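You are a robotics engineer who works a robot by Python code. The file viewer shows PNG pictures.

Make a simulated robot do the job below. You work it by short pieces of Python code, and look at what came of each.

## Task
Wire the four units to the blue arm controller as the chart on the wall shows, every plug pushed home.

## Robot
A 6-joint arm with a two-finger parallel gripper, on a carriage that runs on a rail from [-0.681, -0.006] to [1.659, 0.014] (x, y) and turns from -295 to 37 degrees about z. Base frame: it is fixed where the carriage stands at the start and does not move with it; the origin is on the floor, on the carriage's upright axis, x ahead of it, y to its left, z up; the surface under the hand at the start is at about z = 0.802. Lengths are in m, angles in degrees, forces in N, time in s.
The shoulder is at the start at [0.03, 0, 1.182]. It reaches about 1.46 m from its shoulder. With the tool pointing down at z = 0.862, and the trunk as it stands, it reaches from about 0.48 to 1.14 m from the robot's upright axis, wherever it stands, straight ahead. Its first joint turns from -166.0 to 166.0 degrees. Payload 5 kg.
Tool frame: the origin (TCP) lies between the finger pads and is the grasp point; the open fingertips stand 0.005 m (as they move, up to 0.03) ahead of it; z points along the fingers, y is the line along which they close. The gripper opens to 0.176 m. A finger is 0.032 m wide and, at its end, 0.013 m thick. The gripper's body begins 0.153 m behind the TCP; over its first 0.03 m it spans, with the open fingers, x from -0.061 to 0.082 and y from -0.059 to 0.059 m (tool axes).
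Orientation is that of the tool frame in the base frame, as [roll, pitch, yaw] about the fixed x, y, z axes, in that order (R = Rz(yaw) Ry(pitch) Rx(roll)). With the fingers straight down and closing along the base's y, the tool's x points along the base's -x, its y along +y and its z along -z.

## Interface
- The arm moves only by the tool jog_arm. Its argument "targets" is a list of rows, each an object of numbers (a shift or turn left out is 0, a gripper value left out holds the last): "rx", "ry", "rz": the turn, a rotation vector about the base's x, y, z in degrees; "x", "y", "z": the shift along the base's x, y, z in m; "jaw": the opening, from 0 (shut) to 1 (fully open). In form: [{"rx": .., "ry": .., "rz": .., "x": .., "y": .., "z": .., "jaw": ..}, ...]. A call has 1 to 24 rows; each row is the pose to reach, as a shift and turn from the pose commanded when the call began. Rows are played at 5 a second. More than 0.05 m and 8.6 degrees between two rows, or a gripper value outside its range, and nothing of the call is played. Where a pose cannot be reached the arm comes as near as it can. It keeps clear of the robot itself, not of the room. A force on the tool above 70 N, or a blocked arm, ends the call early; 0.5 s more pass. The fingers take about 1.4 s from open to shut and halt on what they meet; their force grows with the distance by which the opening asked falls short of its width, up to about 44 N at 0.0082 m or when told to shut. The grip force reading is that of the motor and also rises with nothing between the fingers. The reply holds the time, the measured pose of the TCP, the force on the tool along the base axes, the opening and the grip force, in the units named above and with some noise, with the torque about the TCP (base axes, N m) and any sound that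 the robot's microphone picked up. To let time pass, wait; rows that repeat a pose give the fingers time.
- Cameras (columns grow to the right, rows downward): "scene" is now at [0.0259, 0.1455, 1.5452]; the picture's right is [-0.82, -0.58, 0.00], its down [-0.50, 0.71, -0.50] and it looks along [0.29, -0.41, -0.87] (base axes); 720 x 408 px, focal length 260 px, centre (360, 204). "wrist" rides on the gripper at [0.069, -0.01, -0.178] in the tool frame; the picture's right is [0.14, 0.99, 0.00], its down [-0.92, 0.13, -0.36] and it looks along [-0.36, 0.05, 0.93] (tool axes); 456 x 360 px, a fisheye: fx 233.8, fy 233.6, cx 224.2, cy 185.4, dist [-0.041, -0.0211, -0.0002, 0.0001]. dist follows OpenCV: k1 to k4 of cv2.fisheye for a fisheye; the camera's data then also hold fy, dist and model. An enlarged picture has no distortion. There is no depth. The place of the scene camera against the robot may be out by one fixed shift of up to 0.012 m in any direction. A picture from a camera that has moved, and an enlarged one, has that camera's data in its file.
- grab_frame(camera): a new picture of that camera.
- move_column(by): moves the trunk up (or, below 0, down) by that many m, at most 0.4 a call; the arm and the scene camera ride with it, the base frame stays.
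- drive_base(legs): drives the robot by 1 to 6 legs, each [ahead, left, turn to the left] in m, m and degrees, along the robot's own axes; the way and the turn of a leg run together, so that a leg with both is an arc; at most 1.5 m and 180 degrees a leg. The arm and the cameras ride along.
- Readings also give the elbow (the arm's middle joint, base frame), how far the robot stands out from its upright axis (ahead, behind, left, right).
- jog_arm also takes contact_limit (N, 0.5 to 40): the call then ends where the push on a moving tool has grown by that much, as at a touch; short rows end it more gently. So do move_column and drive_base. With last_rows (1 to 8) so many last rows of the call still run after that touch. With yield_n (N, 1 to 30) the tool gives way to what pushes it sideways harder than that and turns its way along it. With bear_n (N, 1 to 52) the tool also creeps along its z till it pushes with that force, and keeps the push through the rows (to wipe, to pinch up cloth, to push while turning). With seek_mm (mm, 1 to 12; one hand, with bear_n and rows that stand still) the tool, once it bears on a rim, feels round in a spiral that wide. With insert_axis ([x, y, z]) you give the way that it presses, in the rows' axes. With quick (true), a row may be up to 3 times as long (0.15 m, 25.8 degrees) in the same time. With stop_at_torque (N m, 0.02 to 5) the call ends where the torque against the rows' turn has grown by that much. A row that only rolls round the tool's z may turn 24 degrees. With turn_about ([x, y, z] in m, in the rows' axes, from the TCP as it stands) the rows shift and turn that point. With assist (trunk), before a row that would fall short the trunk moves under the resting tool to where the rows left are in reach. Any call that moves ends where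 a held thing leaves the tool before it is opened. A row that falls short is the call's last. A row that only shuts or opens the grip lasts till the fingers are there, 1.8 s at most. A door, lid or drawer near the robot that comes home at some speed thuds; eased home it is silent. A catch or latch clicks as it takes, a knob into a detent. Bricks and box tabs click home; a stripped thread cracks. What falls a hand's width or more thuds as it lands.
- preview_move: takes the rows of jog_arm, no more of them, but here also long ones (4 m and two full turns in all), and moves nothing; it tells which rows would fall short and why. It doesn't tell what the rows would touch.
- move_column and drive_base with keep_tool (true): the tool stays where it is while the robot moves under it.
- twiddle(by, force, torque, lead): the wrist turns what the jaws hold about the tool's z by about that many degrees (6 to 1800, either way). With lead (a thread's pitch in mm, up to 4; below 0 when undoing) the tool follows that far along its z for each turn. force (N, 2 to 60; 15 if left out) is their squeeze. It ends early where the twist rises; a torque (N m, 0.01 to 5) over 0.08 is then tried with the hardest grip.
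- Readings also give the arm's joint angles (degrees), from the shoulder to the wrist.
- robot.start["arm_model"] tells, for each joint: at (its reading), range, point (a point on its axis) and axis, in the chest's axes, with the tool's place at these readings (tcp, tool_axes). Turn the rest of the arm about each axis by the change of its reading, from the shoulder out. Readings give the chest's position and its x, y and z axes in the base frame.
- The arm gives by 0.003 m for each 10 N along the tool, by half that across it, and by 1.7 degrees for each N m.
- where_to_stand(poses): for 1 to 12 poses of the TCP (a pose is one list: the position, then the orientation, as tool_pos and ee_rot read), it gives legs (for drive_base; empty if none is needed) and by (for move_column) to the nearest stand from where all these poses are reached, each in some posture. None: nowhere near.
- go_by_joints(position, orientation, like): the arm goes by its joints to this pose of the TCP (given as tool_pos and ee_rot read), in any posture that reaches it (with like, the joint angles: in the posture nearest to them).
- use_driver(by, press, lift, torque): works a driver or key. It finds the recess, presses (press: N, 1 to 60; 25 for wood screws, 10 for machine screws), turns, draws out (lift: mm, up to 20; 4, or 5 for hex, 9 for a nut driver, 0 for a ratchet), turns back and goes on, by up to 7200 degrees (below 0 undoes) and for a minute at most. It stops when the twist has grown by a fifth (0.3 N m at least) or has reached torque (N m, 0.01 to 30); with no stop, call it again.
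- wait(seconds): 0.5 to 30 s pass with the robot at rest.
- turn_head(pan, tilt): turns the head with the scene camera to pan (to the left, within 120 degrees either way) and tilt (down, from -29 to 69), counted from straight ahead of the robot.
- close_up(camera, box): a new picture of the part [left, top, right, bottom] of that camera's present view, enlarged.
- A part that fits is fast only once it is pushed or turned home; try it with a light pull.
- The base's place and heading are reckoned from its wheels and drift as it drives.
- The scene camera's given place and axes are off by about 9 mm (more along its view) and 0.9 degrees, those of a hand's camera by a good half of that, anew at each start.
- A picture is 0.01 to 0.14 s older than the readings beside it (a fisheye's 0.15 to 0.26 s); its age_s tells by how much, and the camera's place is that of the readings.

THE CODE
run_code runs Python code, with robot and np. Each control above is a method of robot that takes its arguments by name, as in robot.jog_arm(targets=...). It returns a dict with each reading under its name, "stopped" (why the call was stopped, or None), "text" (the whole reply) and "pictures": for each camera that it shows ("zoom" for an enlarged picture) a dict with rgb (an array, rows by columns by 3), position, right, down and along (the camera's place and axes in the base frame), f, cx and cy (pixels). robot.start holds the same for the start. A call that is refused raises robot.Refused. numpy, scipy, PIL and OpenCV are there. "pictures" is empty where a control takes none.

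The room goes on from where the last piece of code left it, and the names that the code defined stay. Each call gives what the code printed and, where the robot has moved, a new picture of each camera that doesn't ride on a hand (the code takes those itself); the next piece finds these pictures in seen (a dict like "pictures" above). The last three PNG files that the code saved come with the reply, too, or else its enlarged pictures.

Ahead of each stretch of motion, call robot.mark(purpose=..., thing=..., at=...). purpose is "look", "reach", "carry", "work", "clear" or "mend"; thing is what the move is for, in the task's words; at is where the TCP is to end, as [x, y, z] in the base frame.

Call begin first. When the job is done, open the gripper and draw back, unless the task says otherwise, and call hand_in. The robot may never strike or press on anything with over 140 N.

Request:
begin()

```text
The code runs in /workdir/runs/start0.
t: 0.0
tool_pos: [-0.2936, -0.5982, 1.1591]
ee_rot: [180.0, 0.0, 180.0]
contact_force: [0.3, -0.2, -0.8]
ft_torque: [0.01, 0.02, -0.01]
opening: 0.1759
finger_force: 0.0
joint angles: [118.5, 22.8, 0.0, 107.8, 0.0, 49.5, -118.5]
elbow: [-0.1095, -0.2583, 1.7651]
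trunk travel left (down, up): [-0.149, 0.201]
robot x, y, heading: [-0.0, 0.0031, 0.1]
stands out: [1.89, 0.912, 0.306, 0.717]
chest position: [-0.0007, 0.0003, 1.1815]
chest axes: [[1.0, 0.0, 0.0], [0.0, 1.0, 0.0], [0.0, 0.0, 1.0]]
head pan, tilt: [-54.6, 59.9]
at 0 s; pictures: scene
```

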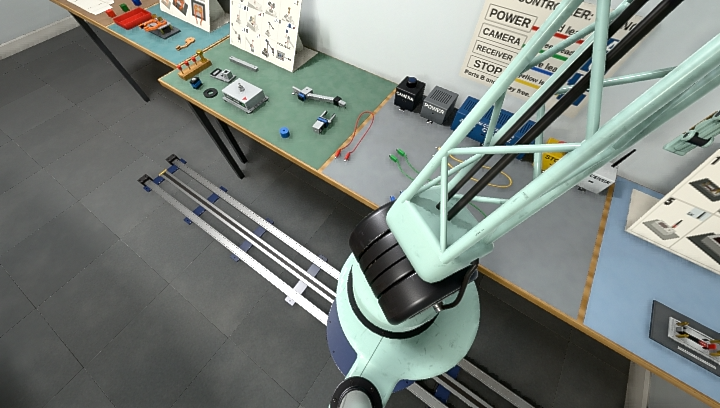

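```python
from PIL import Image
import json
print(robot.start.keys())
print(robot.start['text'])
print(robot.start['arm_model'])
def save(p,name,scale=1):
    im=Image.fromarray(p['rgb'])
    if scale!=1: im=im.resize((int(im.width*scale),int(im.height*scale)),Image.LANCZOS)
    im.save(name)
def info(p): return {k:v for k,v in p.items() if k!='rgb'}
r=robot.grab_frame(camera='wrist'); print(r['text']); w0=r['pictures']['wrist']; print(info(w0)); save(w0,'w0.png',2)
r=robot.close_up(camera='scene',box=[440,0,660,125]); z=r['pictures']['zoom']; print(info(z), z['rgb'].shape); save(z,'z0.png')
r=robot.close_up(camera='scene',box=[320,60,640,240]); z=r['pictures']['zoom']; save(z,'z1.png')
```

```text
dict_keys(['stopped', 'text', 't', 'tool_pos', 'ee_rot', 'contact_force', 'ft_torque', 'opening', 'finger_force', 'joint angles', 'elbow', 'trunk travel left (down, up)', 'robot x, y, heading', 'stands out', 'chest position', 'chest axes', 'head pan, tilt', 'pictures', 'arm_model'])
t: 0.0
tool_pos: [-0.2936, -0.5982, 1.1591]
ee_rot: [180.0, 0.0, 180.0]
contact_force: [0.3, -0.2, -0.8]
ft_torque: [0.01, 0.02, -0.01]
opening: 0.1759
finger_force: 0.0
joint angles: [118.5, 22.8, 0.0, 107.8, 0.0, 49.5, -118.5]
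elbow: [-0.1095, -0.2583, 1.7651]
trunk travel left (down, up): [-0.149, 0.201]
robot x, y, heading: [-0.0, 0.0031, 0.1]
stands out: [1.89, 0.912, 0.306, 0.717]
chest position: [-0.0007, 0.0003, 1.1815]
chest axes: [[1.0, 0.0, 0.0], [0.0, 1.0, 0.0], [0.0, 0.0, 1.0]]
head pan, tilt: [-54.6, 59.9]
{'at': [118.49, 22.76, 0.0, 107.76, -0.01, 49.48, -118.48], 'range': [[-164.0, 164.0], [-84.0, 118.0], [0.0, 0.0], [2.0, 147.0], [-164.0, 164.0], [-115.0, 115.0], [-172.0, 172.0]], 'point': [[0.03, 0.0, -0.178], [0.03, 0.0, 0.0], [-0.006, -0.0663, 0.1797], [-0.1097, -0.2574, 0.5816], [-0.1782, -0.3836, 0.518], [-0.2942, -0.5973, 0.3102], [-0.2942, -0.5973, 0.2402]], 'axis': [[0.0, 0.0, -1.0], [0.8789, -0.477, 0.0], [0.0, 0.0, 0.0], [0.8789, -0.477, 0.0], [-0.3626, -0.6681, -0.6497], [0.879, -0.4769, -0.0001], [-0.0001, 0.0001, -1.0]], 'slides': [False, False, False, False, False, False, False], 'tcp': [-0.2942, -0.5973, -0.0228], 'tool_axes': [[-1.0, 0.0001, 0.0001], [0.0001, 1.0, 0.0001], [-0.0001, 0.0001, -1.0]]}
taken
{'position': array([-0.3631, -0.6071,  1.3376]), 'right': array([-1.391e-01,  9.903e-01,  5.000e-04]), 'down': array([0.9227, 0.1295, 0.3631]), 'along': array([ 0.3596,  0.0509, -0.9317]), 'f': 233.8, 'cx': 224.2, 'cy': 185.4, 'fy': 233.6, 'dist': array([-0.041 , -0.0211, -0.0002,  0.0001]), 'model': 'fisheye', 'age_s': 0.173}
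{'position': array([0.0259, 0.1455, 1.5452]), 'right': array([-0.8151, -0.5793,  0.    ]), 'down': array([-0.5013,  0.7053, -0.5013]), 'along': array([ 0.2904, -0.4086, -0.8653]), 'f': 850.1, 'cx': -260.2, 'cy': 665.9, 'age_s': 0.136} (408, 720, 3)
at 0 s; pictures: w0.png, z0.png, z1.png
```

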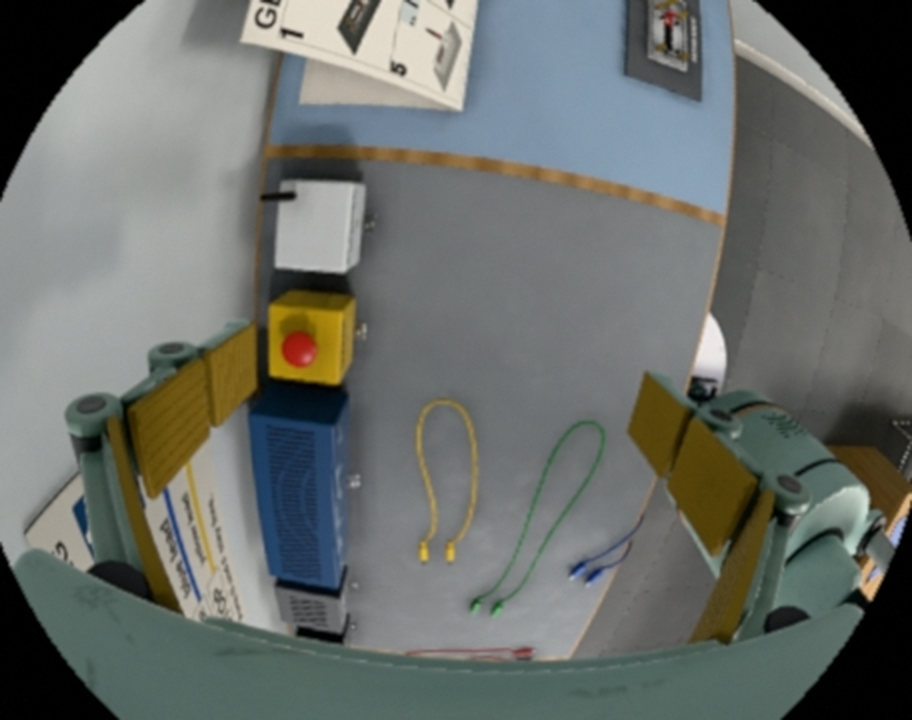

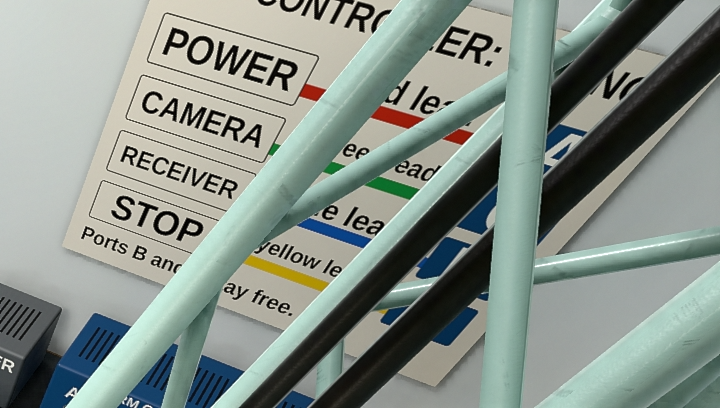

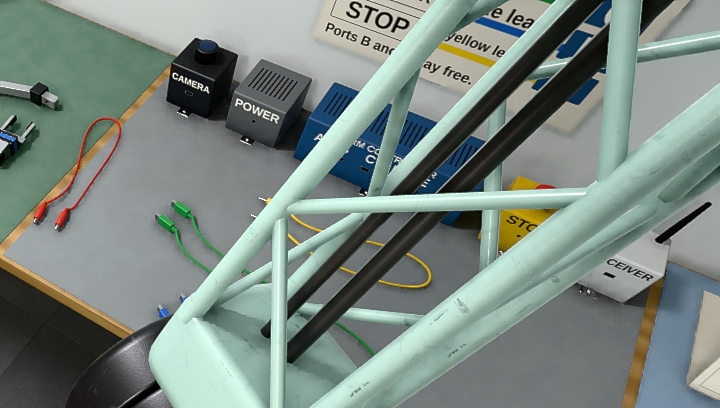

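```python
def zoom(cam,box,name=None):
    r=robot.close_up(camera=cam,box=[int(b) for b in box]); z=r['pictures']['zoom']
    if name: save(z,name)
    return z
za=zoom('scene',[385,70,475,130],'z0.png')
zb=zoom('scene',[325,125,425,182],'z1.png')
zc=zoom('wrist',[190,240,320,330],'z2.png'); print(info(zc),zc['rgb'].shape)
```

```text
{'position': array([-0.3631, -0.6071,  1.3376]), 'right': array([-1.391e-01,  9.903e-01,  5.000e-04]), 'down': array([0.9227, 0.1295, 0.3631]), 'along': array([ 0.3596,  0.0509, -0.9317]), 'f': 646.0, 'cx': 112.5, 'cy': -109.1, 'age_s': 0.173} (456, 456, 3)
at 0 s; pictures: z0.png, z1.png, z2.png
```

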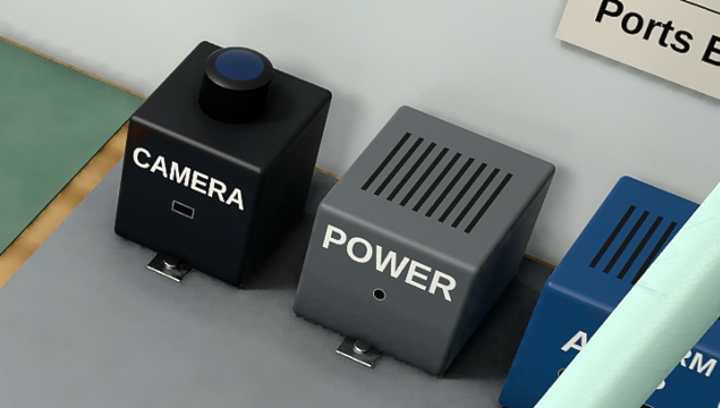

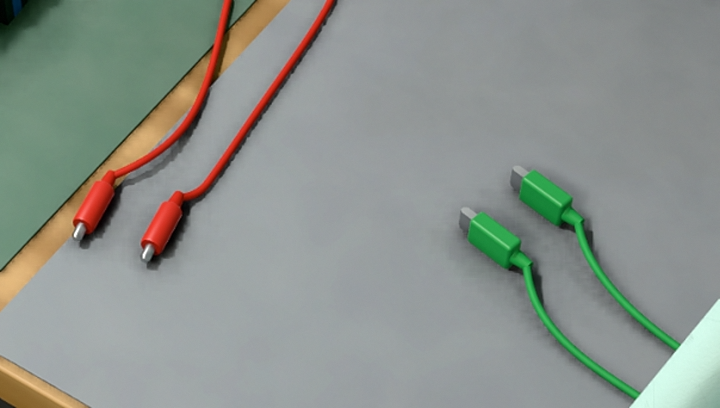

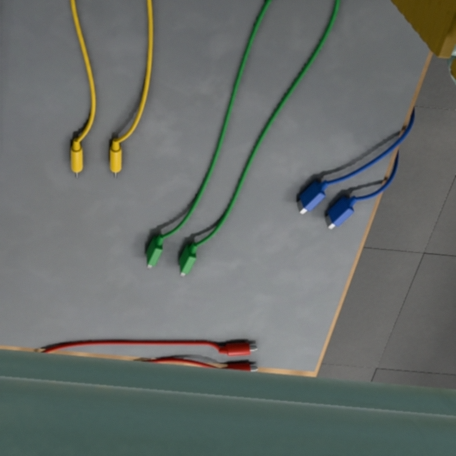

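```python
import cv2
from scipy.spatial.transform import Rotation as Rot
np.set_printoptions(precision=4,suppress=True,linewidth=160)
def ray(p,u,v):
    if p.get('model')=='fisheye':
        K=np.array([[p['f'],0,p['cx']],[0,p['fy'],p['cy']],[0,0,1]])
        x,y=cv2.fisheye.undistortPoints(np.array([[[u,v]]],float),K,np.array(p['dist'],float))[0,0]
    else:
        x=(u-p['cx'])/p['f']; y=(v-p['cy'])/p['f']
    d=x*np.array(p['right'])+y*np.array(p['down'])+np.array(p['along'])
    return np.array(p['position'],float),d/np.linalg.norm(d)
def hit(p,u,v,val,ax=2):
    o,d=ray(p,u,v); return o+d*(val-o[ax])/d[ax]
def proj(p,P):
    q=np.array(P,float)-p['position']; c=np.array([q@p['right'],q@p['down'],q@p['along']])
    if p.get('model')=='fisheye':
        K=np.array([[p['f'],0,p['cx']],[0,p['fy'],p['cy']],[0,0,1]])
        return cv2.fisheye.distortPoints(np.array([[c[:2]/c[2]]]),K,np.array(p['dist'],float))[0,0]
    return np.array([p['cx']+p['f']*c[0]/c[2],p['cy']+p['f']*c[1]/c[2]])
def tri(rs):
    A=np.zeros((3,3));b=np.zeros(3)
    for o,d in rs:
        M=np.eye(3)-np.outer(d,d);A+=M;b+=M@o
    P=np.linalg.solve(A,b)
    return P,[float(np.linalg.norm(np.cross(P-o,d))) for o,d in rs]
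s0=robot.start['pictures']['scene']
for n,(u,v) in dict(camL=(115,233),camR=(240,289),powL=(295,315),powR=(440,378),ctlL=(500,405)).items(): print(n,hit(za,u,v,0.802))
for n,(u,v) in dict(r1tip=(78,237),r1back=(104,184),r2tip=(146,259),r2back=(173,204),g1tip=(463,217),g1back=(512,253),g2tip=(515,176),g2back=(563,211),edge=(0,357),edge2=(85,405)).items(): print(n,hit(zb,u,v,0.808))
for n,(u,v) in dict(y1tip=(77,177),y1back=(77,148),y2tip=(116,177),y2back=(116,148),g2tip=(150,267),g1tip=(183,275),b1tip=(303,212),b1back=(318,187),b2tip=(331,227),b2back=(347,201),r2tip=(257,347)).items(): print(n,hit(zc,u,v,0.808))
for n,(u,v) in dict(rec=(371,224),stop=(363,332),ctl=(354,481),pow=(354,586),cam=(352,627),yloop=(445,402),gloop=(590,423),wall=(260,250),edge=(720,222)).items(): print(n,hit(w0,u/2,v/2,0.804))
print(tri([ray(zb,463,217),ray(zc,183,275)]),tri([ray(zb,515,176),ray(zc,150,267)]),tri([ray(zb,146,259),ray(zc,257,347)]))
```

```text
camL [ 0.441 -0.687  0.802]
camR [ 0.3523 -0.6879  0.802 ]
powL [ 0.314  -0.6872  0.802 ]
powR [ 0.2188 -0.6897  0.802 ]
ctlL [ 0.1805 -0.69    0.802 ]
r1tip [ 0.4577 -0.3086  0.808 ]
r1back [ 0.4685 -0.3443  0.808 ]
r2tip [ 0.4208 -0.3173  0.808 ]
r2back [ 0.4313 -0.3542  0.808 ]
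g1tip [ 0.305  -0.4333  0.808 ]
g1back [ 0.2722 -0.4277  0.808 ]
g2tip [ 0.2977 -0.4724  0.808 ]
g2back [ 0.2653 -0.4665  0.808 ]
edge [ 0.4421 -0.2271  0.808 ]
edge2 [ 0.3907 -0.2286  0.808 ]
y1tip [ 0.1699 -0.5701  0.808 ]
y1back [ 0.131  -0.5748  0.808 ]
y2tip [ 0.1642 -0.529   0.808 ]
y2back [ 0.1254 -0.5346  0.808 ]
g2tip [ 0.2904 -0.472   0.808 ]
g1tip [ 0.2977 -0.4325  0.808 ]
b1tip [ 0.1849 -0.3199  0.808 ]
b1back [ 0.1479 -0.3127  0.808 ]
b2tip [ 0.2022 -0.2839  0.808 ]
b2back [ 0.1629 -0.2766  0.808 ]
r2tip [ 0.4055 -0.3217  0.808 ]
rec [-0.3229 -0.6904  0.804 ]
stop [-0.1926 -0.6868  0.804 ]
ctl [ 0.026  -0.6862  0.804 ]
pow [ 0.2536 -0.682   0.804 ]
cam [ 0.3817 -0.6857  0.804 ]
yloop [-0.1147 -0.5763  0.804 ]
gloop [-0.1092 -0.3801  0.804 ]
wall [-0.281  -0.8257  0.804 ]
edge [-0.411  -0.2585  0.804 ]
(array([ 0.3037, -0.4325,  0.806 ]), [0.002473905468646519, 0.0024739054686466313]) (array([ 0.2966, -0.4721,  0.8055]), [0.0023429434198983198, 0.0023429434198984343]) (array([ 0.4212, -0.3185,  0.801 ]), [0.003620320754471704, 0.0036203207544718667])
at 0 s; pictures: none, as the robot has not moved
```

```python
poses=[[0.463,-0.335,0.835,180,0,-74],[0.426,-0.345,0.835,180,0,-74],[0.275,-0.43,0.835,180,0,170],[0.135,-0.573,0.835,180,0,187],[0.165,-0.277,0.835,180,0,169],[0.15,-0.313,0.835,180,0,169],[0.39,-0.668,0.87,180,0,90],[-0.32,-0.668,0.87,180,0,90],[-0.32,-0.58,0.9,180,0,90],[0.165,-0.277,0.95,180,0,169]]
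r=robot.where_to_stand(poses=poses); print(r['text'])
p0=np.array(robot.start['tool_pos'])
for phi,rad in [(35,0.79),(28,0.51),(45,0.79),(40,0.51)]:
    rows=[]
    for a in np.linspace(-116,phi,8)[1:]:
        P=np.array([rad*np.cos(np.radians(a)),rad*np.sin(np.radians(a)),0.835])-p0
        rows.append(dict(x=P[0],y=P[1],z=P[2],rz=a+116))
    print(phi,rad,robot.preview_move(targets=rows)['text'])
```

```text
legs: [[-0.2296, -0.002, 0.0]]
by: 0.0
35 0.79 every row is in reach
28 0.51 every row is in reach
45 0.79 every row is in reach
40 0.51 every row is in reach
at 0 s; pictures: scene
```

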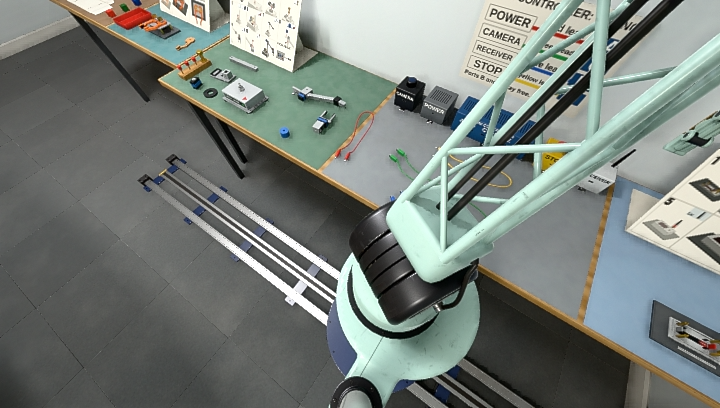

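```python
robot.mark(purpose='reach',thing='leads on the bench (stand that reaches all plugs and ports)',at=[-0.294,-0.598,1.159])
r=robot.drive_base(legs=[[-0.26,-0.002,0],[0,0,-63]],keep_tool=True); print(r['text'])
r=robot.turn_head(pan=-10,tilt=48); print(r['text'])
last=r
```

```text
t: 14.7
tool_pos: [-0.2952, -0.597, 1.1588]
ee_rot: [180.0, 0.2, 179.6]
contact_force: [0.1, 0.0, 0.8]
ft_torque: [-0.03, 0.02, -0.02]
opening: 0.1759
finger_force: 0.1
joint angles: [31.9, 14.9, 0.0, 120.9, 0.1, 44.3, -94.6]
elbow: [-0.2648, -0.2412, 1.7983]
trunk travel left (down, up): [-0.149, 0.201]
robot x, y, heading: [-0.2581, -0.0042, -63.3]
stands out: [1.077, 0.411, 1.984, 0.643]
chest position: [-0.2596, -0.003, 1.1812]
chest axes: [[0.4531, -0.8914, 0.0], [0.8914, 0.4531, -0.0001], [0.0001, 0.0, 1.0]]
head pan, tilt: [-54.6, 59.9]
t: 16.2
tool_pos: [-0.2954, -0.597, 1.1587]
ee_rot: [180.0, 0.2, 179.6]
contact_force: [-0.1, 0.6, 0.7]
ft_torque: [0.0, 0.02, 0.0]
opening: 0.1759
finger_force: 0.1
joint angles: [31.9, 14.9, 0.0, 120.9, 0.1, 44.3, -94.6]
elbow: [-0.2648, -0.2412, 1.7983]
trunk travel left (down, up): [-0.149, 0.201]
robot x, y, heading: [-0.2581, -0.0042, -63.3]
stands out: [1.077, 0.411, 1.984, 0.643]
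chest position: [-0.2597, -0.003, 1.1812]
chest axes: [[0.4531, -0.8915, 0.0], [0.8915, 0.4531, 0.0], [0.0, 0.0, 1.0]]
head pan, tilt: [-10.1, 48.1]
at 16 s; pictures: scene
```

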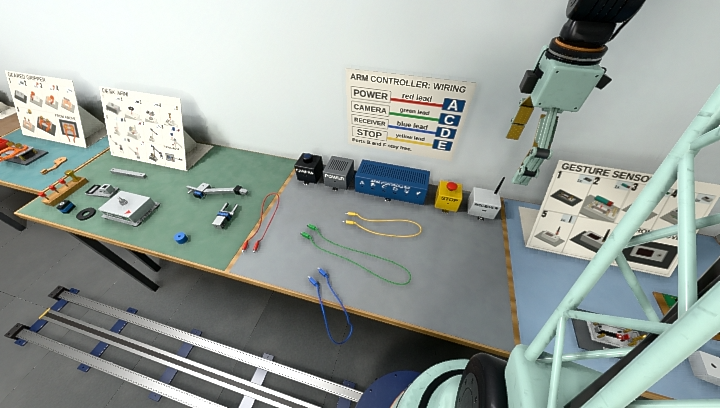

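```python
s1=seen['scene']; print(info(s1))
Z={}
Z['chart']=zoom('scene',[325,62,500,162],'z0.png')
Z['ctl']=zoom('scene',[350,160,434,208],'z1.png')
Z['right']=zoom('scene',[428,177,510,224],'z2.png')
Z['left']=zoom('scene',[288,150,366,194])
for k in Z: print(k,info(Z[k]))
```

```text
{'position': array([-0.0537,  0.0194,  1.5633]), 'right': array([-0.9569, -0.2905,  0.    ]), 'down': array([-0.216 ,  0.7118, -0.6684]), 'along': array([ 0.1941, -0.6396, -0.7438]), 'f': 260.5, 'cx': 360.0, 'cy': 204.0, 'age_s': 0.141}
chart {'position': array([-0.0537,  0.0194,  1.5633]), 'right': array([-0.9569, -0.2905,  0.    ]), 'down': array([-0.216 ,  0.7118, -0.6684]), 'along': array([ 0.1941, -0.6396, -0.7438]), 'f': 1062.6, 'cx': 145.8, 'cy': 579.4, 'age_s': 0.141}
ctl {'position': array([-0.0537,  0.0194,  1.5633]), 'right': array([-0.9569, -0.2905,  0.    ]), 'down': array([-0.216 ,  0.7118, -0.6684]), 'along': array([ 0.1941, -0.6396, -0.7438]), 'f': 2213.8, 'cx': 88.0, 'cy': 374.0, 'age_s': 0.141}
right {'position': array([-0.0537,  0.0194,  1.5633]), 'right': array([-0.9569, -0.2905,  0.    ]), 'down': array([-0.216 ,  0.7118, -0.6684]), 'along': array([ 0.1941, -0.6396, -0.7438]), 'f': 2260.9, 'cx': -586.2, 'cy': 234.4, 'age_s': 0.141}
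left {'position': array([-0.0537,  0.0194,  1.5633]), 'right': array([-0.9569, -0.2905,  0.    ]), 'down': array([-0.216 ,  0.7118, -0.6684]), 'along': array([ 0.1941, -0.6396, -0.7438]), 'f': 2404.2, 'cx': 664.6, 'cy': 499.4, 'age_s': 0.141}
at 16 s; pictures: z0.png, z1.png, z2.png
```

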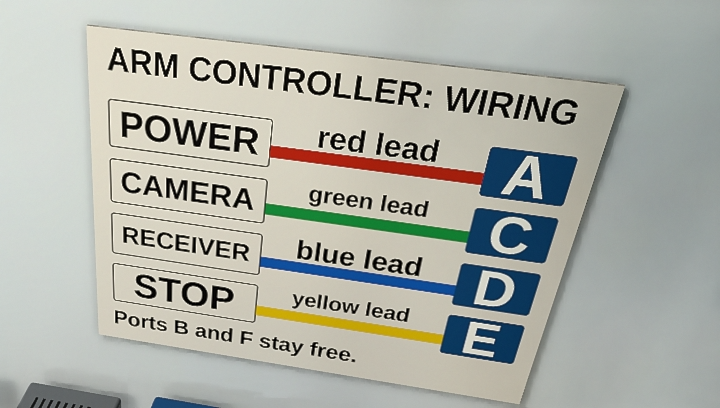

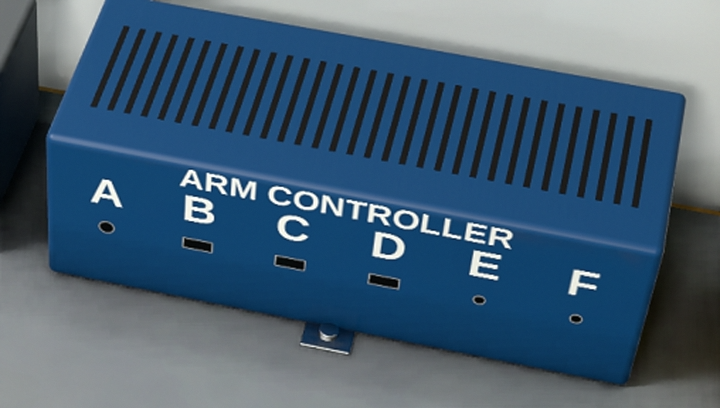

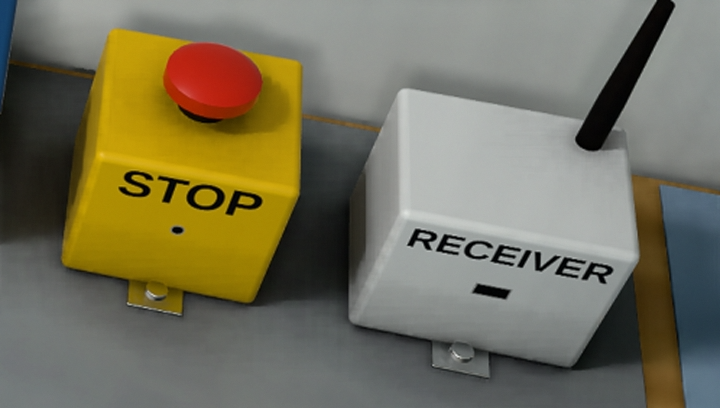

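```python
Z['red']=zoom('scene',[225,215,325,272],'z0.png')
Z['yel']=zoom('scene',[290,195,390,252],'z1.png')
Z['blue']=zoom('scene',[280,255,380,312],'z2.png')
w1=robot.grab_frame(camera='wrist')['pictures']['wrist']
```

```text
at 16 s; pictures: z0.png, z1.png, z2.png
```

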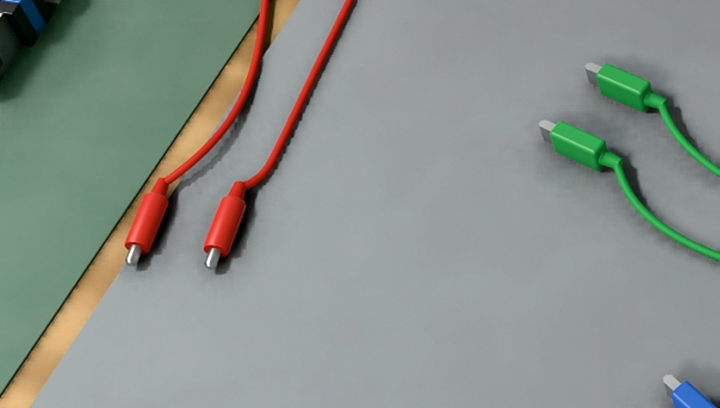

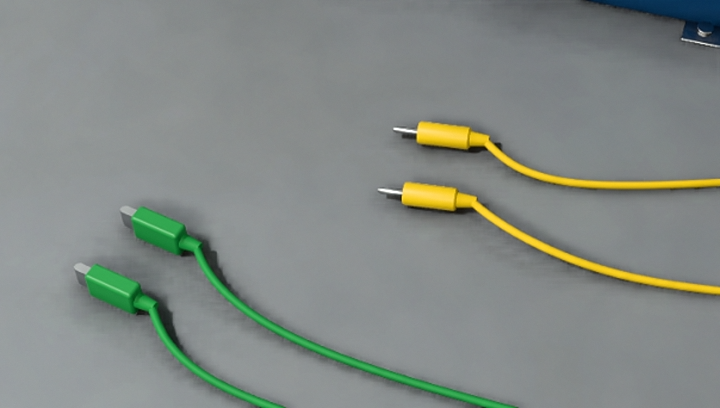

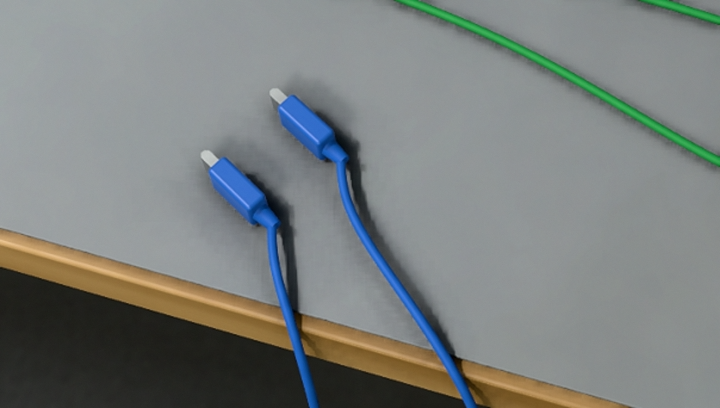

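```python
def zoom_at(cam,pic,P,half,name=None):
    u,v=proj(pic,P); a=1 if cam=='wrist' else 408/720
    return zoom(cam,[round(u-half),round(v-half*a),round(u+half),round(v+half*a)],name)
def montage(ps,name,scale=1):
    ims=[p['rgb'] if isinstance(p,dict) else p for p in ps]
    H=max(i.shape[0] for i in ims)
    im=np.hstack([np.pad(i,((0,H-i.shape[0]),(0,0),(0,0))) for i in ims])
    save(dict(rgb=im),name,scale)
Z['g']=zoom_at('scene',s1,[0.282,-0.45,0.81],22,'z0.png')
Z['b']=zoom_at('scene',s1,[0.172,-0.297,0.81],25,'z1.png')
Z['wg']=zoom_at('wrist',w1,[0.277,-0.45,0.81],18)
Z['wb']=zoom_at('wrist',w1,[0.172,-0.297,0.81],18)
Z['wy']=zoom_at('wrist',w1,[0.14,-0.553,0.81],18)
montage([Z['wg'],Z['wb'],Z['wy']],'z2.png')
```

```text
at 16 s; pictures: z0.png, z1.png, z2.png
```

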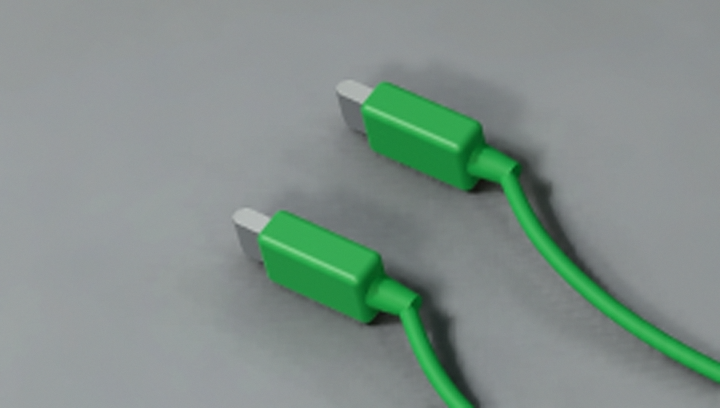

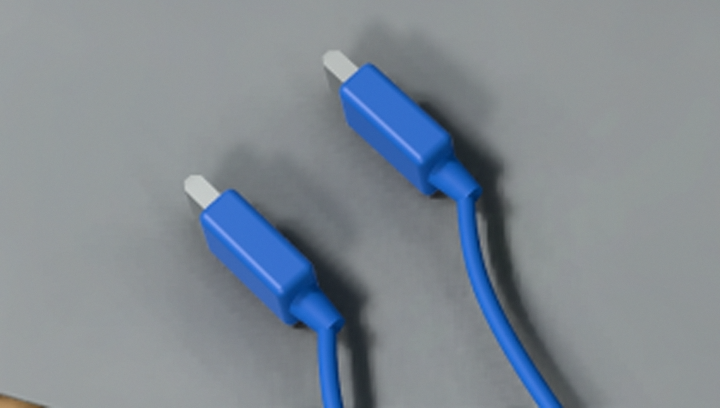

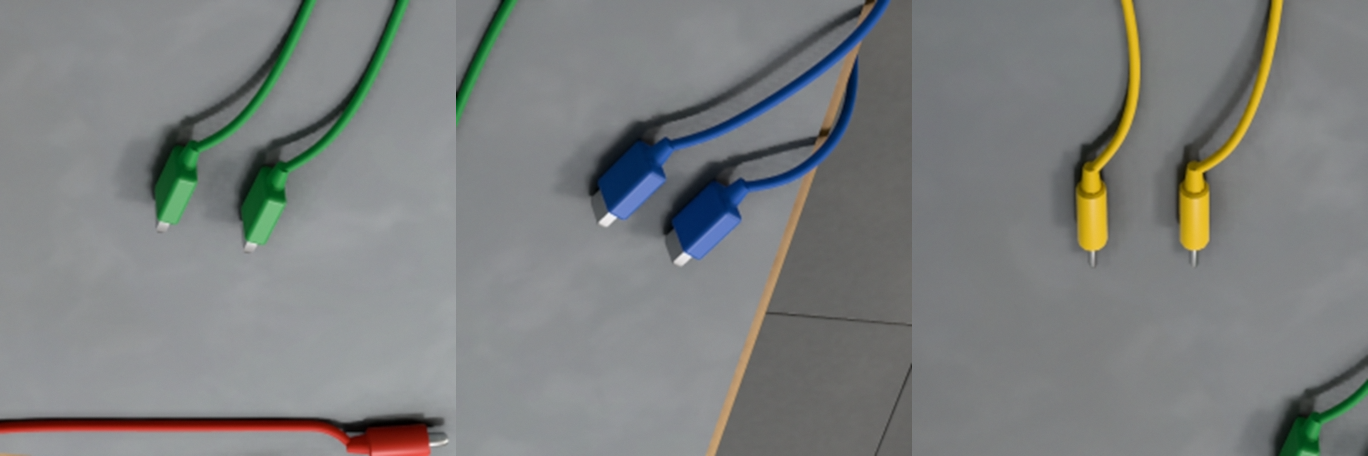

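```python
print('y1',tri([ray(Z['wy'],180,219),ray(Z['yel'],444,135)]),hit(Z['wy'],180,219,0.808),hit(Z['yel'],444,135,0.808))
print('y2',tri([ray(Z['wy'],283,218),ray(Z['yel'],430,196)]),hit(Z['wy'],283,218,0.808),hit(Z['yel'],430,196,0.808))
for n,a,b in [('y1',(394,130),(488,141)),('y2',(378,191),(475,202))]:
    A=hit(Z['yel'],*a,0.808);B=hit(Z['yel'],*b,0.808);print(n,A,B,np.linalg.norm(A-B),np.degrees(np.arctan2(*(A-B)[1::-1])))
for n,a,b in [('y1',(181,265),(179,167)),('y2',(282,265),(282,166))]:
    A=hit(Z['wy'],*a,0.808);B=hit(Z['wy'],*b,0.808);print(n,A,B,np.linalg.norm(A-B),np.degrees(np.arctan2(*(A-B)[1::-1])))
print('ctl base',hit(Z['ctl'],52,272,0.802),hit(Z['ctl'],625,386,0.802))
print('stop base',hit(Z['right'],63,266,0.802),hit(Z['right'],252,304,0.802))
print('rec base',hit(Z['right'],351,324,0.802),hit(Z['right'],572,368,0.802))
yf=hit(Z['ctl'],340,329,0.802)[1]
for n,(u,v) in dict(A=(107,227),B=(198,245),C=(290,263),D=(384,282),E=(479,300),F=(576,319)).items(): print(n,hit(Z['ctl'],u,v,yf,1))
for n,(u,v) in dict(STOP=(178,230),REC=(491,291),stoptop=(200,172)).items(): print(n,hit(Z['right'],u,v,yf,1))
save(Z['left'],'z0.png')
Z['w1stop']=zoom_at('wrist',w1,[-0.19,-0.69,0.83],35)
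Z['w1rec']=zoom_at('wrist',w1,[-0.32,-0.69,0.83],35)
Z['w1ctl']=zoom_at('wrist',w1,[0.0,-0.69,0.83],35)
montage([Z['w1stop'],Z['w1rec'],Z['w1ctl']],'z1.png')
Z['hand']=zoom('scene',[440,30,720,190],'z2.png')
```

```text
y1 (array([ 0.1576, -0.5751,  0.8008]), [0.00389126800646909, 0.0038912680064691315]) [ 0.1461 -0.5737  0.808 ] [ 0.1587 -0.5732  0.808 ]
y2 (array([ 0.1516, -0.5338,  0.8011]), [0.004054976203494737, 0.00405497620349476]) [ 0.1402 -0.533   0.808 ] [ 0.153  -0.5325  0.808 ]
y1 [ 0.185  -0.5688  0.808 ] [ 0.1353 -0.576   0.808 ] 0.05024026445676958 8.266735483217836
y2 [ 0.1795 -0.5278  0.808 ] [ 0.1297 -0.5355  0.808 ] 0.050374082327035864 8.761835804044148
y1 [ 0.1697 -0.5706  0.808 ] [ 0.12  -0.577  0.808] 0.050119458130891345 7.397391213490108
y2 [ 0.1644 -0.5301  0.808 ] [ 0.1142 -0.5369  0.808 ] 0.05062542016737528 7.738686790856828
ctl base [ 0.1808 -0.6935  0.802 ] [-0.0936 -0.6999  0.802 ]
stop base [-0.1383 -0.7014  0.802 ] [-0.2203 -0.7031  0.802 ]
rec base [-0.2624 -0.7039  0.802 ] [-0.3539 -0.706   0.802 ]
A [ 0.1544 -0.697   0.8365]
B [ 0.1102 -0.697   0.8373]
C [ 0.0664 -0.697   0.8382]
D [ 0.0223 -0.697   0.8388]
E [-0.0213 -0.697   0.8401]
F [-0.0651 -0.697   0.8411]
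STOP [-0.1786 -0.697   0.8437]
REC [-0.3055 -0.697   0.8466]
stoptop [-0.1787 -0.697   0.8798]
at 16 s; pictures: z0.png, z1.png, z2.png
```

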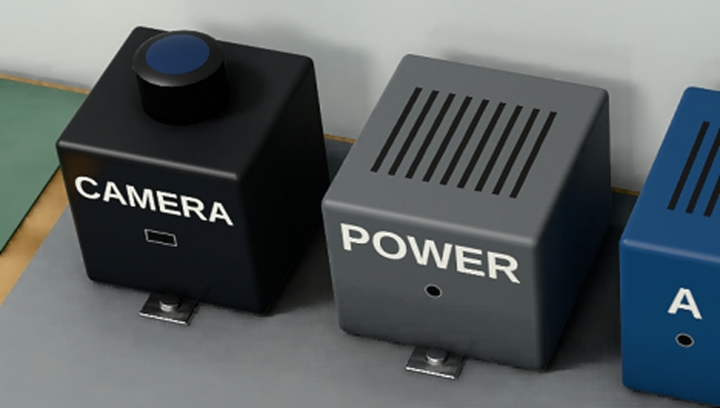

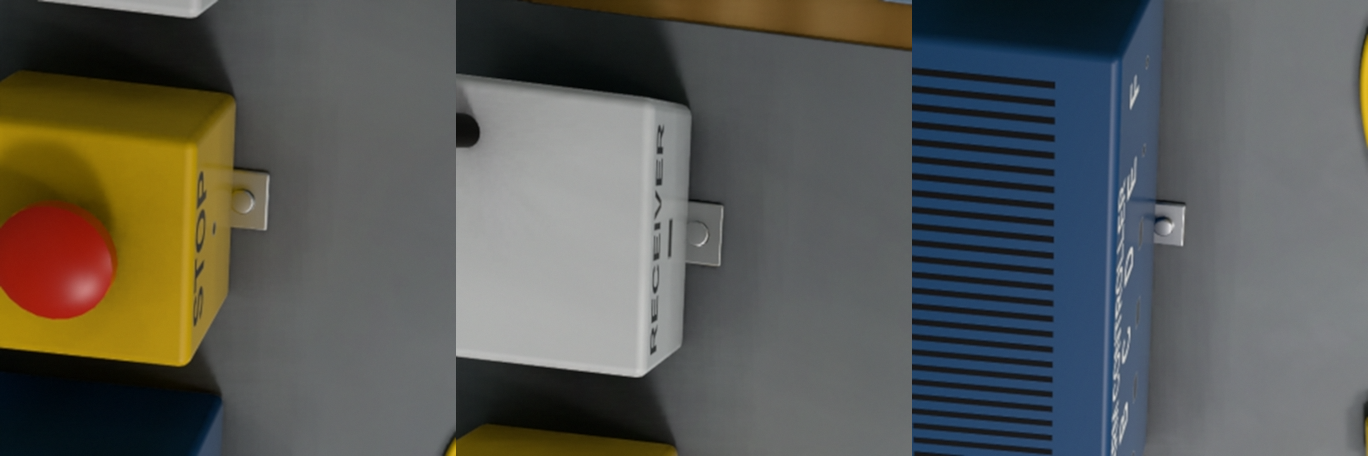

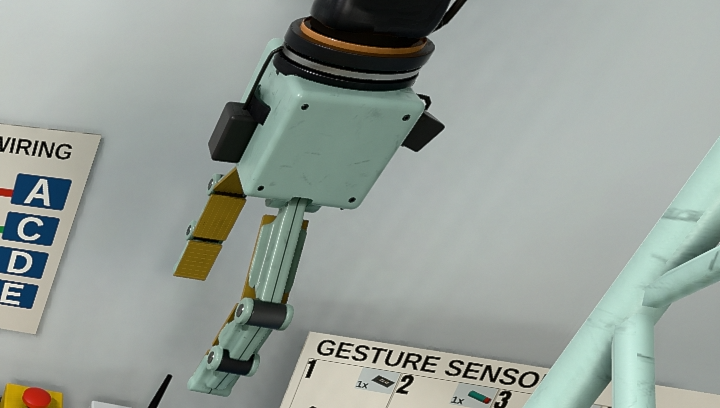

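```python
JW=0.176
def Rof(e): return Rot.from_euler('xyz',e,degrees=True)
def Rdown(yaw): return Rof([180,0,yaw])
def cur(): return np.array(last['tool_pos'],float),Rof(last['ee_rot'])
def show(r):
    print('t',r['t'],'pos',r['tool_pos'],'rot',r['ee_rot'],'F',r['contact_force'],'T',r['ft_torque'],'open',r['opening'],'ff',r['finger_force'],'STOP' if r['stopped'] else '',r['stopped'] or '')
    known=('t:','tool_pos','ee_rot','contact_force','ft_torque','opening','finger_force','joint angles','elbow','trunk travel','robot x','stands out','chest','head pan')
    for l in r['text'].split('\n'):
        if not l.startswith(known): print('   >',l)
def jog(rows,**kw):
    global last
    r=robot.jog_arm(targets=rows,**kw); last=r; show(r); return r
def row(d,rv=(0,0,0),jaw=None):
    o=dict(x=float(d[0]),y=float(d[1]),z=float(d[2]),rx=float(rv[0]),ry=float(rv[1]),rz=float(rv[2]))
    if jaw is not None: o['jaw']=float(np.clip(jaw/JW,0,1))
    return o
def plan(P,R=None,via=(),jaw=None,step=0.035,astep=7.5,dyaw=None,rspan=(0,1),jspan=(0,0.7),nmin=2):
    """Bezier path from the present pose through control points 'via' to P, eased at both ends."""
    from scipy.special import comb
    p0,R0=cur(); C=np.array([p0]+[np.array(v,float) for v in via]+[np.array(P,float)]); n=len(C)-1
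    u=np.linspace(0,1,400); B=np.array([comb(n,i)*u**i*(1-u)**(n-i) for i in range(n+1)]).T@C
    s=np.r_[0,np.cumsum(np.linalg.norm(np.diff(B,axis=0),axis=1))]+u*1e-9
    if R is None: R=R0
    Rz=Rot.from_euler('z',dyaw or 0,degrees=True); res=(R*(Rz*R0).inv()).as_rotvec()
    j0=last['opening']
    for N in range(nmin,200):
        t=np.arange(1,N+1)/N; a=min(0.5,3.0/N); vm=1/(1-a)
        f=np.where(t<a,vm*t*t/(2*a),np.where(t>1-a,1-vm*(1-t)**2/(2*a),vm*(t-a/2)))
        Q=np.array([np.interp(f*s[-1],s,B[:,k]) for k in range(3)]).T
        g=np.clip((f-rspan[0])/(rspan[1]-rspan[0]),0,1)
        Rs=[Rot.from_rotvec(res*x)*Rot.from_euler('z',(dyaw or 0)*x,degrees=True) for x in g]
        dd=np.linalg.norm(np.diff(np.vstack([p0,Q]),axis=0),axis=1).max()
        da=max(np.degrees((b*a_.inv()).magnitude()) for a_,b in zip([Rot.identity()]+Rs[:-1],Rs))
        if dd<=step and da<=astep: break
    J=[None]*N if jaw is None else j0+(jaw-j0)*np.clip((t-jspan[0])/(jspan[1]-jspan[0]),0,1)
    return [(q-p0,r_,j) for q,r_,j in zip(Q,Rs,J)]
def go(P,R=None,kw={},**k):
    pl=plan(P,R,**k); d0=np.zeros(3); r0=Rot.identity(); nc=int(np.ceil(len(pl)/24)); m=int(np.ceil(len(pl)/nc))
    print('rows',len(pl))
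    for i in range(0,len(pl),m):
        ch=pl[i:i+m]
        r=jog([row(d-d0,np.degrees((r_*r0.inv()).as_rotvec()),j) for d,r_,j in ch],**kw)
        if r['stopped']: break
        d0,r0=ch[-1][0],ch[-1][1]
    return r
def wrist(name=None):
    p=robot.grab_frame(camera='wrist')['pictures']['wrist']
    if name: save(p,name,2)
    return p
robot.mark(purpose='reach',thing='yellow lead, first plug',at=[0.142,-0.575,0.835])
r=go([0.142,-0.575,0.93],Rdown(187.7),via=[[0.1,-0.575,1.08]],jaw=0.036,step=0.04)
print(r['pictures'].keys())
w2=wrist('w.png'); T2=cur()
Z['w2']=zoom_at('wrist',w2,[0.148,-0.56,0.808],50,'z0.png')
Z['hand2']=zoom_at('scene',s1,[0.15,-0.575,0.87],60,'z1.png')
```

```text
rows 16
t 19.9 pos [0.1422, -0.5754, 0.9301] rot [179.8, -0.2, -172.4] F [-0.5, -0.6, 0.4] T [0.11, 0.04, 0.01] open 0.0366 ff 0.0  
   > joints allow a turn about the tool's z of: [230.0, -110.0]
dict_keys([])
at 20 s; pictures: scene, w.png, z0.png, z1.png
```

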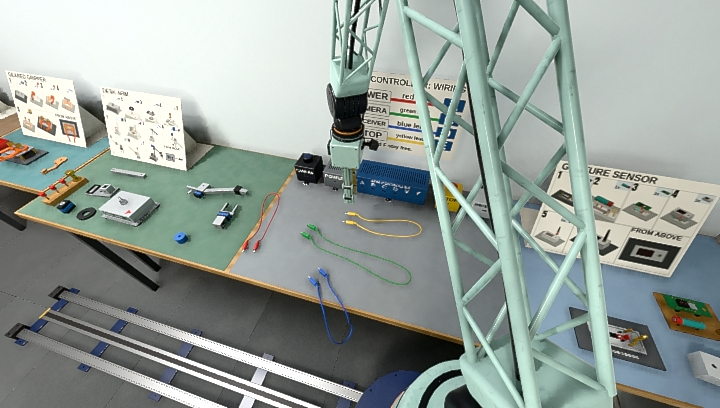

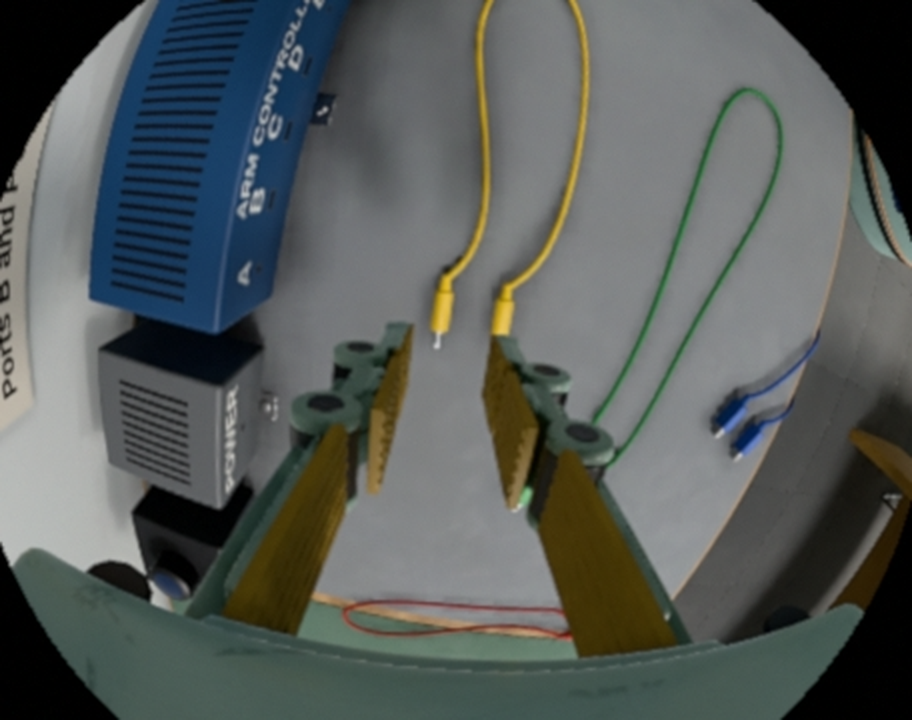

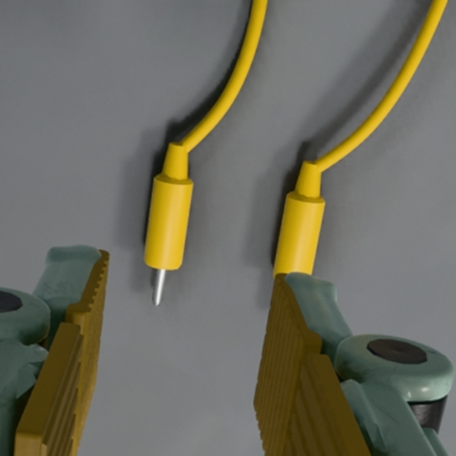

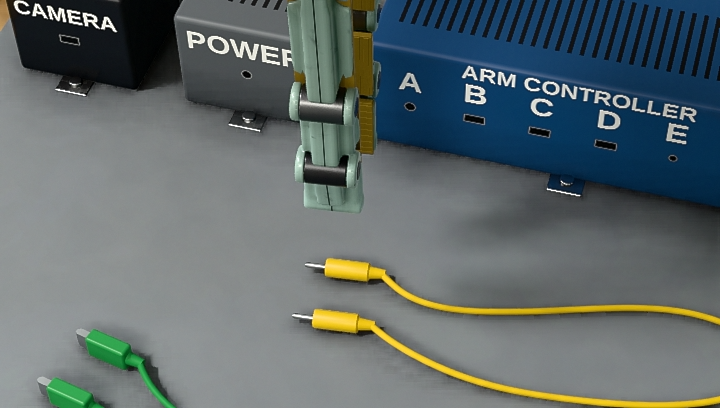

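```python
def toolray(p,T,u,v):
    o,d=ray(p,u,v); return T[1].inv().apply(o-T[0]),T[1].inv().apply(d)
o,dl=toolray(Z['w2'],T2,109,252);_,dr=toolray(Z['w2'],T2,277,274)
print(o)
for zt in (0.02,0.025,0.03,0.035):
    L=o+dl*(zt-o[2])/dl[2];R_=o+dr*(zt-o[2])/dr[2];print(zt,L,R_,np.linalg.norm(L-R_))
for n,a,b in [('tip',(157,305),(181,266)),('tail',(178,145),(179,167)),('tail2',(310,163),(282,166))]:
    print(n,tri([ray(Z['w2'],*a),ray(Z['wy'],*b)]),hit(Z['w2'],*a,0.8085))
print('front',hit(Z['w2'],145,261,0.8085),hit(Z['w2'],182,265,0.8085),'back',hit(Z['w2'],154,178,0.8085),hit(Z['w2'],193,182,0.8085))
Z['w2L']=zoom('wrist',[140,155,240,255]);Z['w2R']=zoom('wrist',[220,160,320,260])
montage([Z['w2L'],Z['w2R']],'z0.png',1.6)
Z['w2ctl']=zoom_at('wrist',w2,[0.035,-0.685,0.804],25)
Z['w2pow']=zoom_at('wrist',w2,[0.26,-0.685,0.804],25)
Z['w2b']=zoom_at('wrist',w2,[0.172,-0.297,0.81],25)
montage([Z['w2ctl'],Z['w2pow'],Z['w2b']],'z1.png')
Z['hand2b']=zoom_at('scene',s1,[0.15,-0.575,0.92],40,'z2.png')
```

```text
[ 0.0677 -0.0099 -0.1783]
0.02 [ 0.0112 -0.0167  0.02  ] [0.0113 0.0182 0.02  ] 0.03486348511057812
0.025 [ 0.0097 -0.0168  0.025 ] [0.0099 0.0189 0.025 ] 0.035742542490659196
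0.03 [ 0.0083 -0.017   0.03  ] [0.0085 0.0196 0.03  ] 0.03662159987074027
0.035 [ 0.0069 -0.0172  0.035 ] [0.007  0.0203 0.035 ] 0.03750065725082134
tip (array([ 0.1772, -0.5717,  0.801 ]), [0.0016515109945725603, 0.0016515109945725627]) [ 0.1747 -0.5739  0.8085]
tail (array([ 0.1257, -0.5786,  0.8018]), [0.0019439064969773052, 0.001943906496977111]) [ 0.1246 -0.5809  0.8085]
tail2 (array([ 0.1205, -0.5379,  0.8007]), [0.0019686701841199043, 0.001968670184119911]) [ 0.1192 -0.5413  0.8085]
front [ 0.1618 -0.5812  0.8085] [ 0.16   -0.5698  0.8085] back [ 0.1361 -0.5852  0.8085] [ 0.1341 -0.5735  0.8085]
at 20 s; pictures: z0.png, z1.png, z2.png
```

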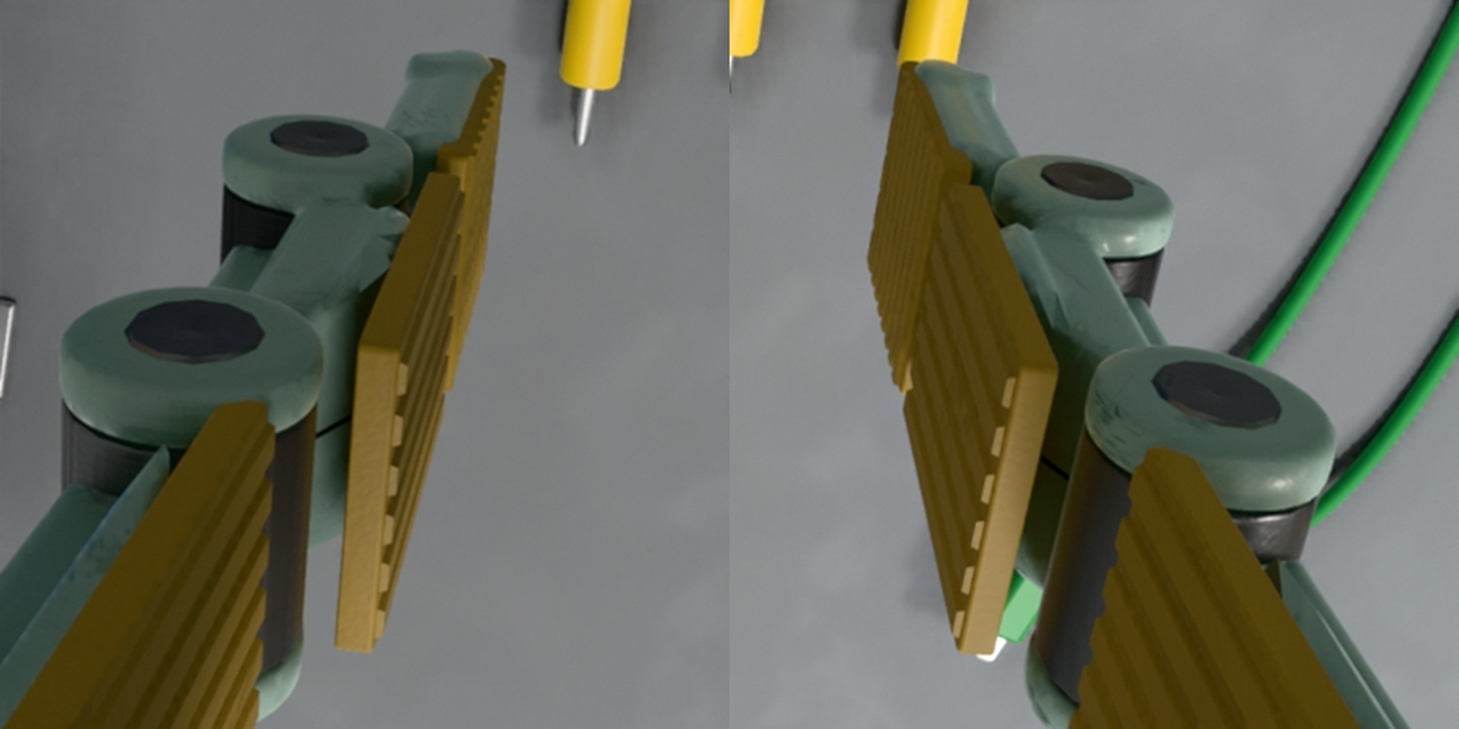

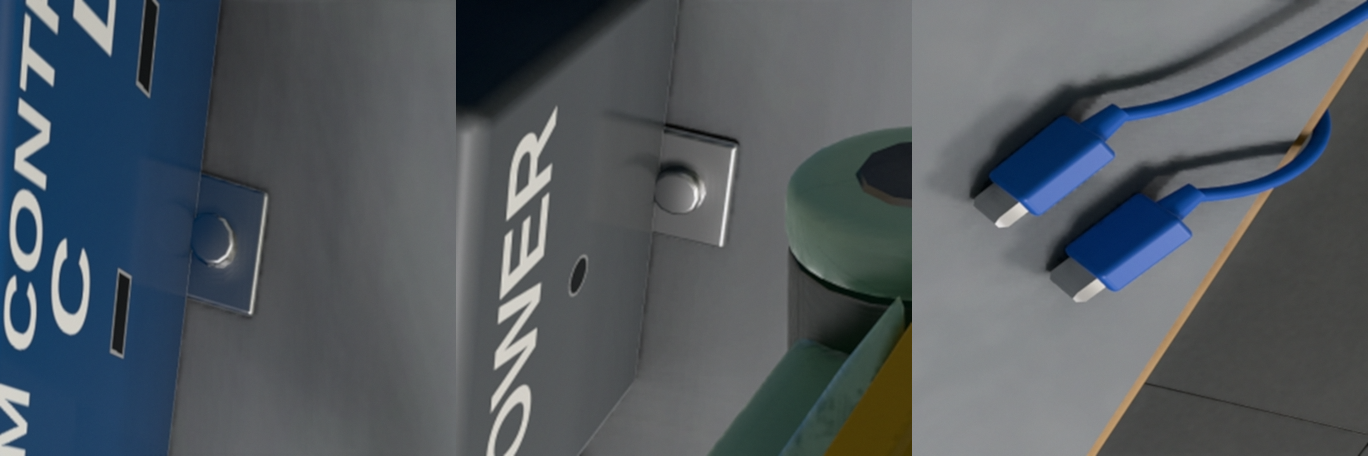

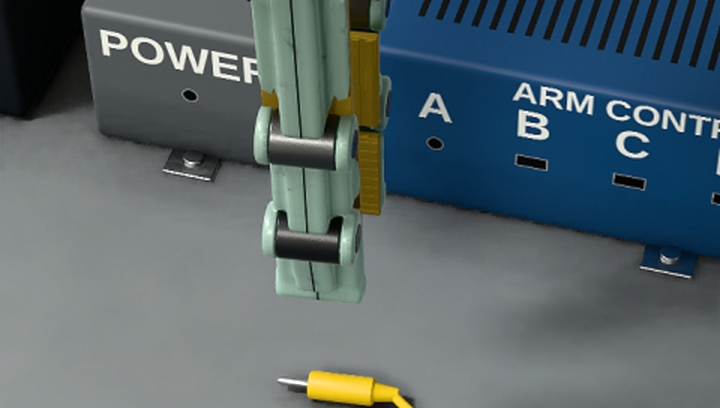

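```python
def camR(p):
    M=np.array([p['right'],p['down'],p['along']],float).T; U,_,Vt=np.linalg.svd(M); return U@Vt
Rm=Rdown(180).as_matrix().T@camR(w0); print(Rm)
am=robot.start['arm_model']
def fk(r):
    T=np.eye(4)
    for q,q0,pt,ax in zip(r['joint angles'],am['at'],am['point'],am['axis']):
        ax=np.array(ax,float)
        if np.linalg.norm(ax)<0.5: continue
        M=np.eye(4);M[:3,:3]=Rot.from_rotvec(ax/np.linalg.norm(ax)*np.radians(q-q0)).as_matrix();M[:3,3]=pt-M[:3,:3]@pt;T=T@M
    C=np.array(r['chest axes']).T
    return np.array(r['chest position'])+C@(T[:3,:3]@am['tcp']+T[:3,3]),Rot.from_matrix(C@T[:3,:3]@np.array(am['tool_axes']).T)
tm=np.array([0.069,-0.0098,-0.1785])
def toolof(p):
    R=camR(p)@Rm.T; return np.array(p['position'])-R@tm,Rot.from_matrix(R)
for p in (w0,w1,Z['wy'],w2,Z['w2'],Z['w2b']):
    P,R=toolof(p);print(P,R.as_euler('xyz',degrees=True))
P,R=fk(last);print('fk',P,R.as_euler('xyz',degrees=True)); print(last['text'])
print(info(Z['hand2b']))
```

```text
[[ 0.1391 -0.9227 -0.3596]
 [ 0.9903  0.1295  0.0509]
 [-0.0004 -0.3631  0.9317]]
[-0.2941 -0.5973  1.1591] [180.   0. 180.]
[-0.2955 -0.5971  1.1587] [179.9007   0.0859 179.5877]
[-0.2955 -0.5971  1.1587] [179.9007   0.0859 179.5877]
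[ 0.1431 -0.5753  0.9297] [ 179.7562   -0.3364 -172.4161]
[ 0.1431 -0.5753  0.9297] [ 179.7562   -0.3364 -172.4161]
[ 0.1431 -0.5753  0.9297] [ 179.7562   -0.3364 -172.4161]
fk [ 0.1431 -0.5764  0.9298] [ 179.8965   -0.2465 -172.3995]
t: 19.9
tool_pos: [0.1422, -0.5754, 0.9301]
ee_rot: [179.8, -0.2, -172.4]
contact_force: [-0.5, -0.6, 0.4]
ft_torque: [0.11, 0.04, 0.01]
opening: 0.0366
finger_force: 0.0
joint angles: [-8.6, 37.5, 0.0, 117.3, -0.4, 25.4, -61.7]
elbow: [0.0059, -0.3789, 1.6725]
joints allow a turn about the tool's z of: [230.0, -110.0]
trunk travel left (down, up): [-0.149, 0.201]
robot x, y, heading: [-0.2581, -0.0042, -63.3]
stands out: [1.077, 0.411, 1.984, 0.643]
chest position: [-0.2597, -0.0031, 1.1813]
chest axes: [[0.4531, -0.8915, -0.0001], [0.8915, 0.4531, 0.0], [0.0, -0.0001, 1.0]]
head pan, tilt: [-10.1, 48.1]
{'position': array([-0.0538,  0.0193,  1.5634]), 'right': array([-0.9569, -0.2905,  0.    ]), 'down': array([-0.216 ,  0.7118, -0.6684]), 'along': array([ 0.1942, -0.6395, -0.7438]), 'f': 2344.1, 'cx': 414.0, 'cy': 298.5, 'age_s': 0.131}
at 20 s; pictures: none, as the robot has not moved
```

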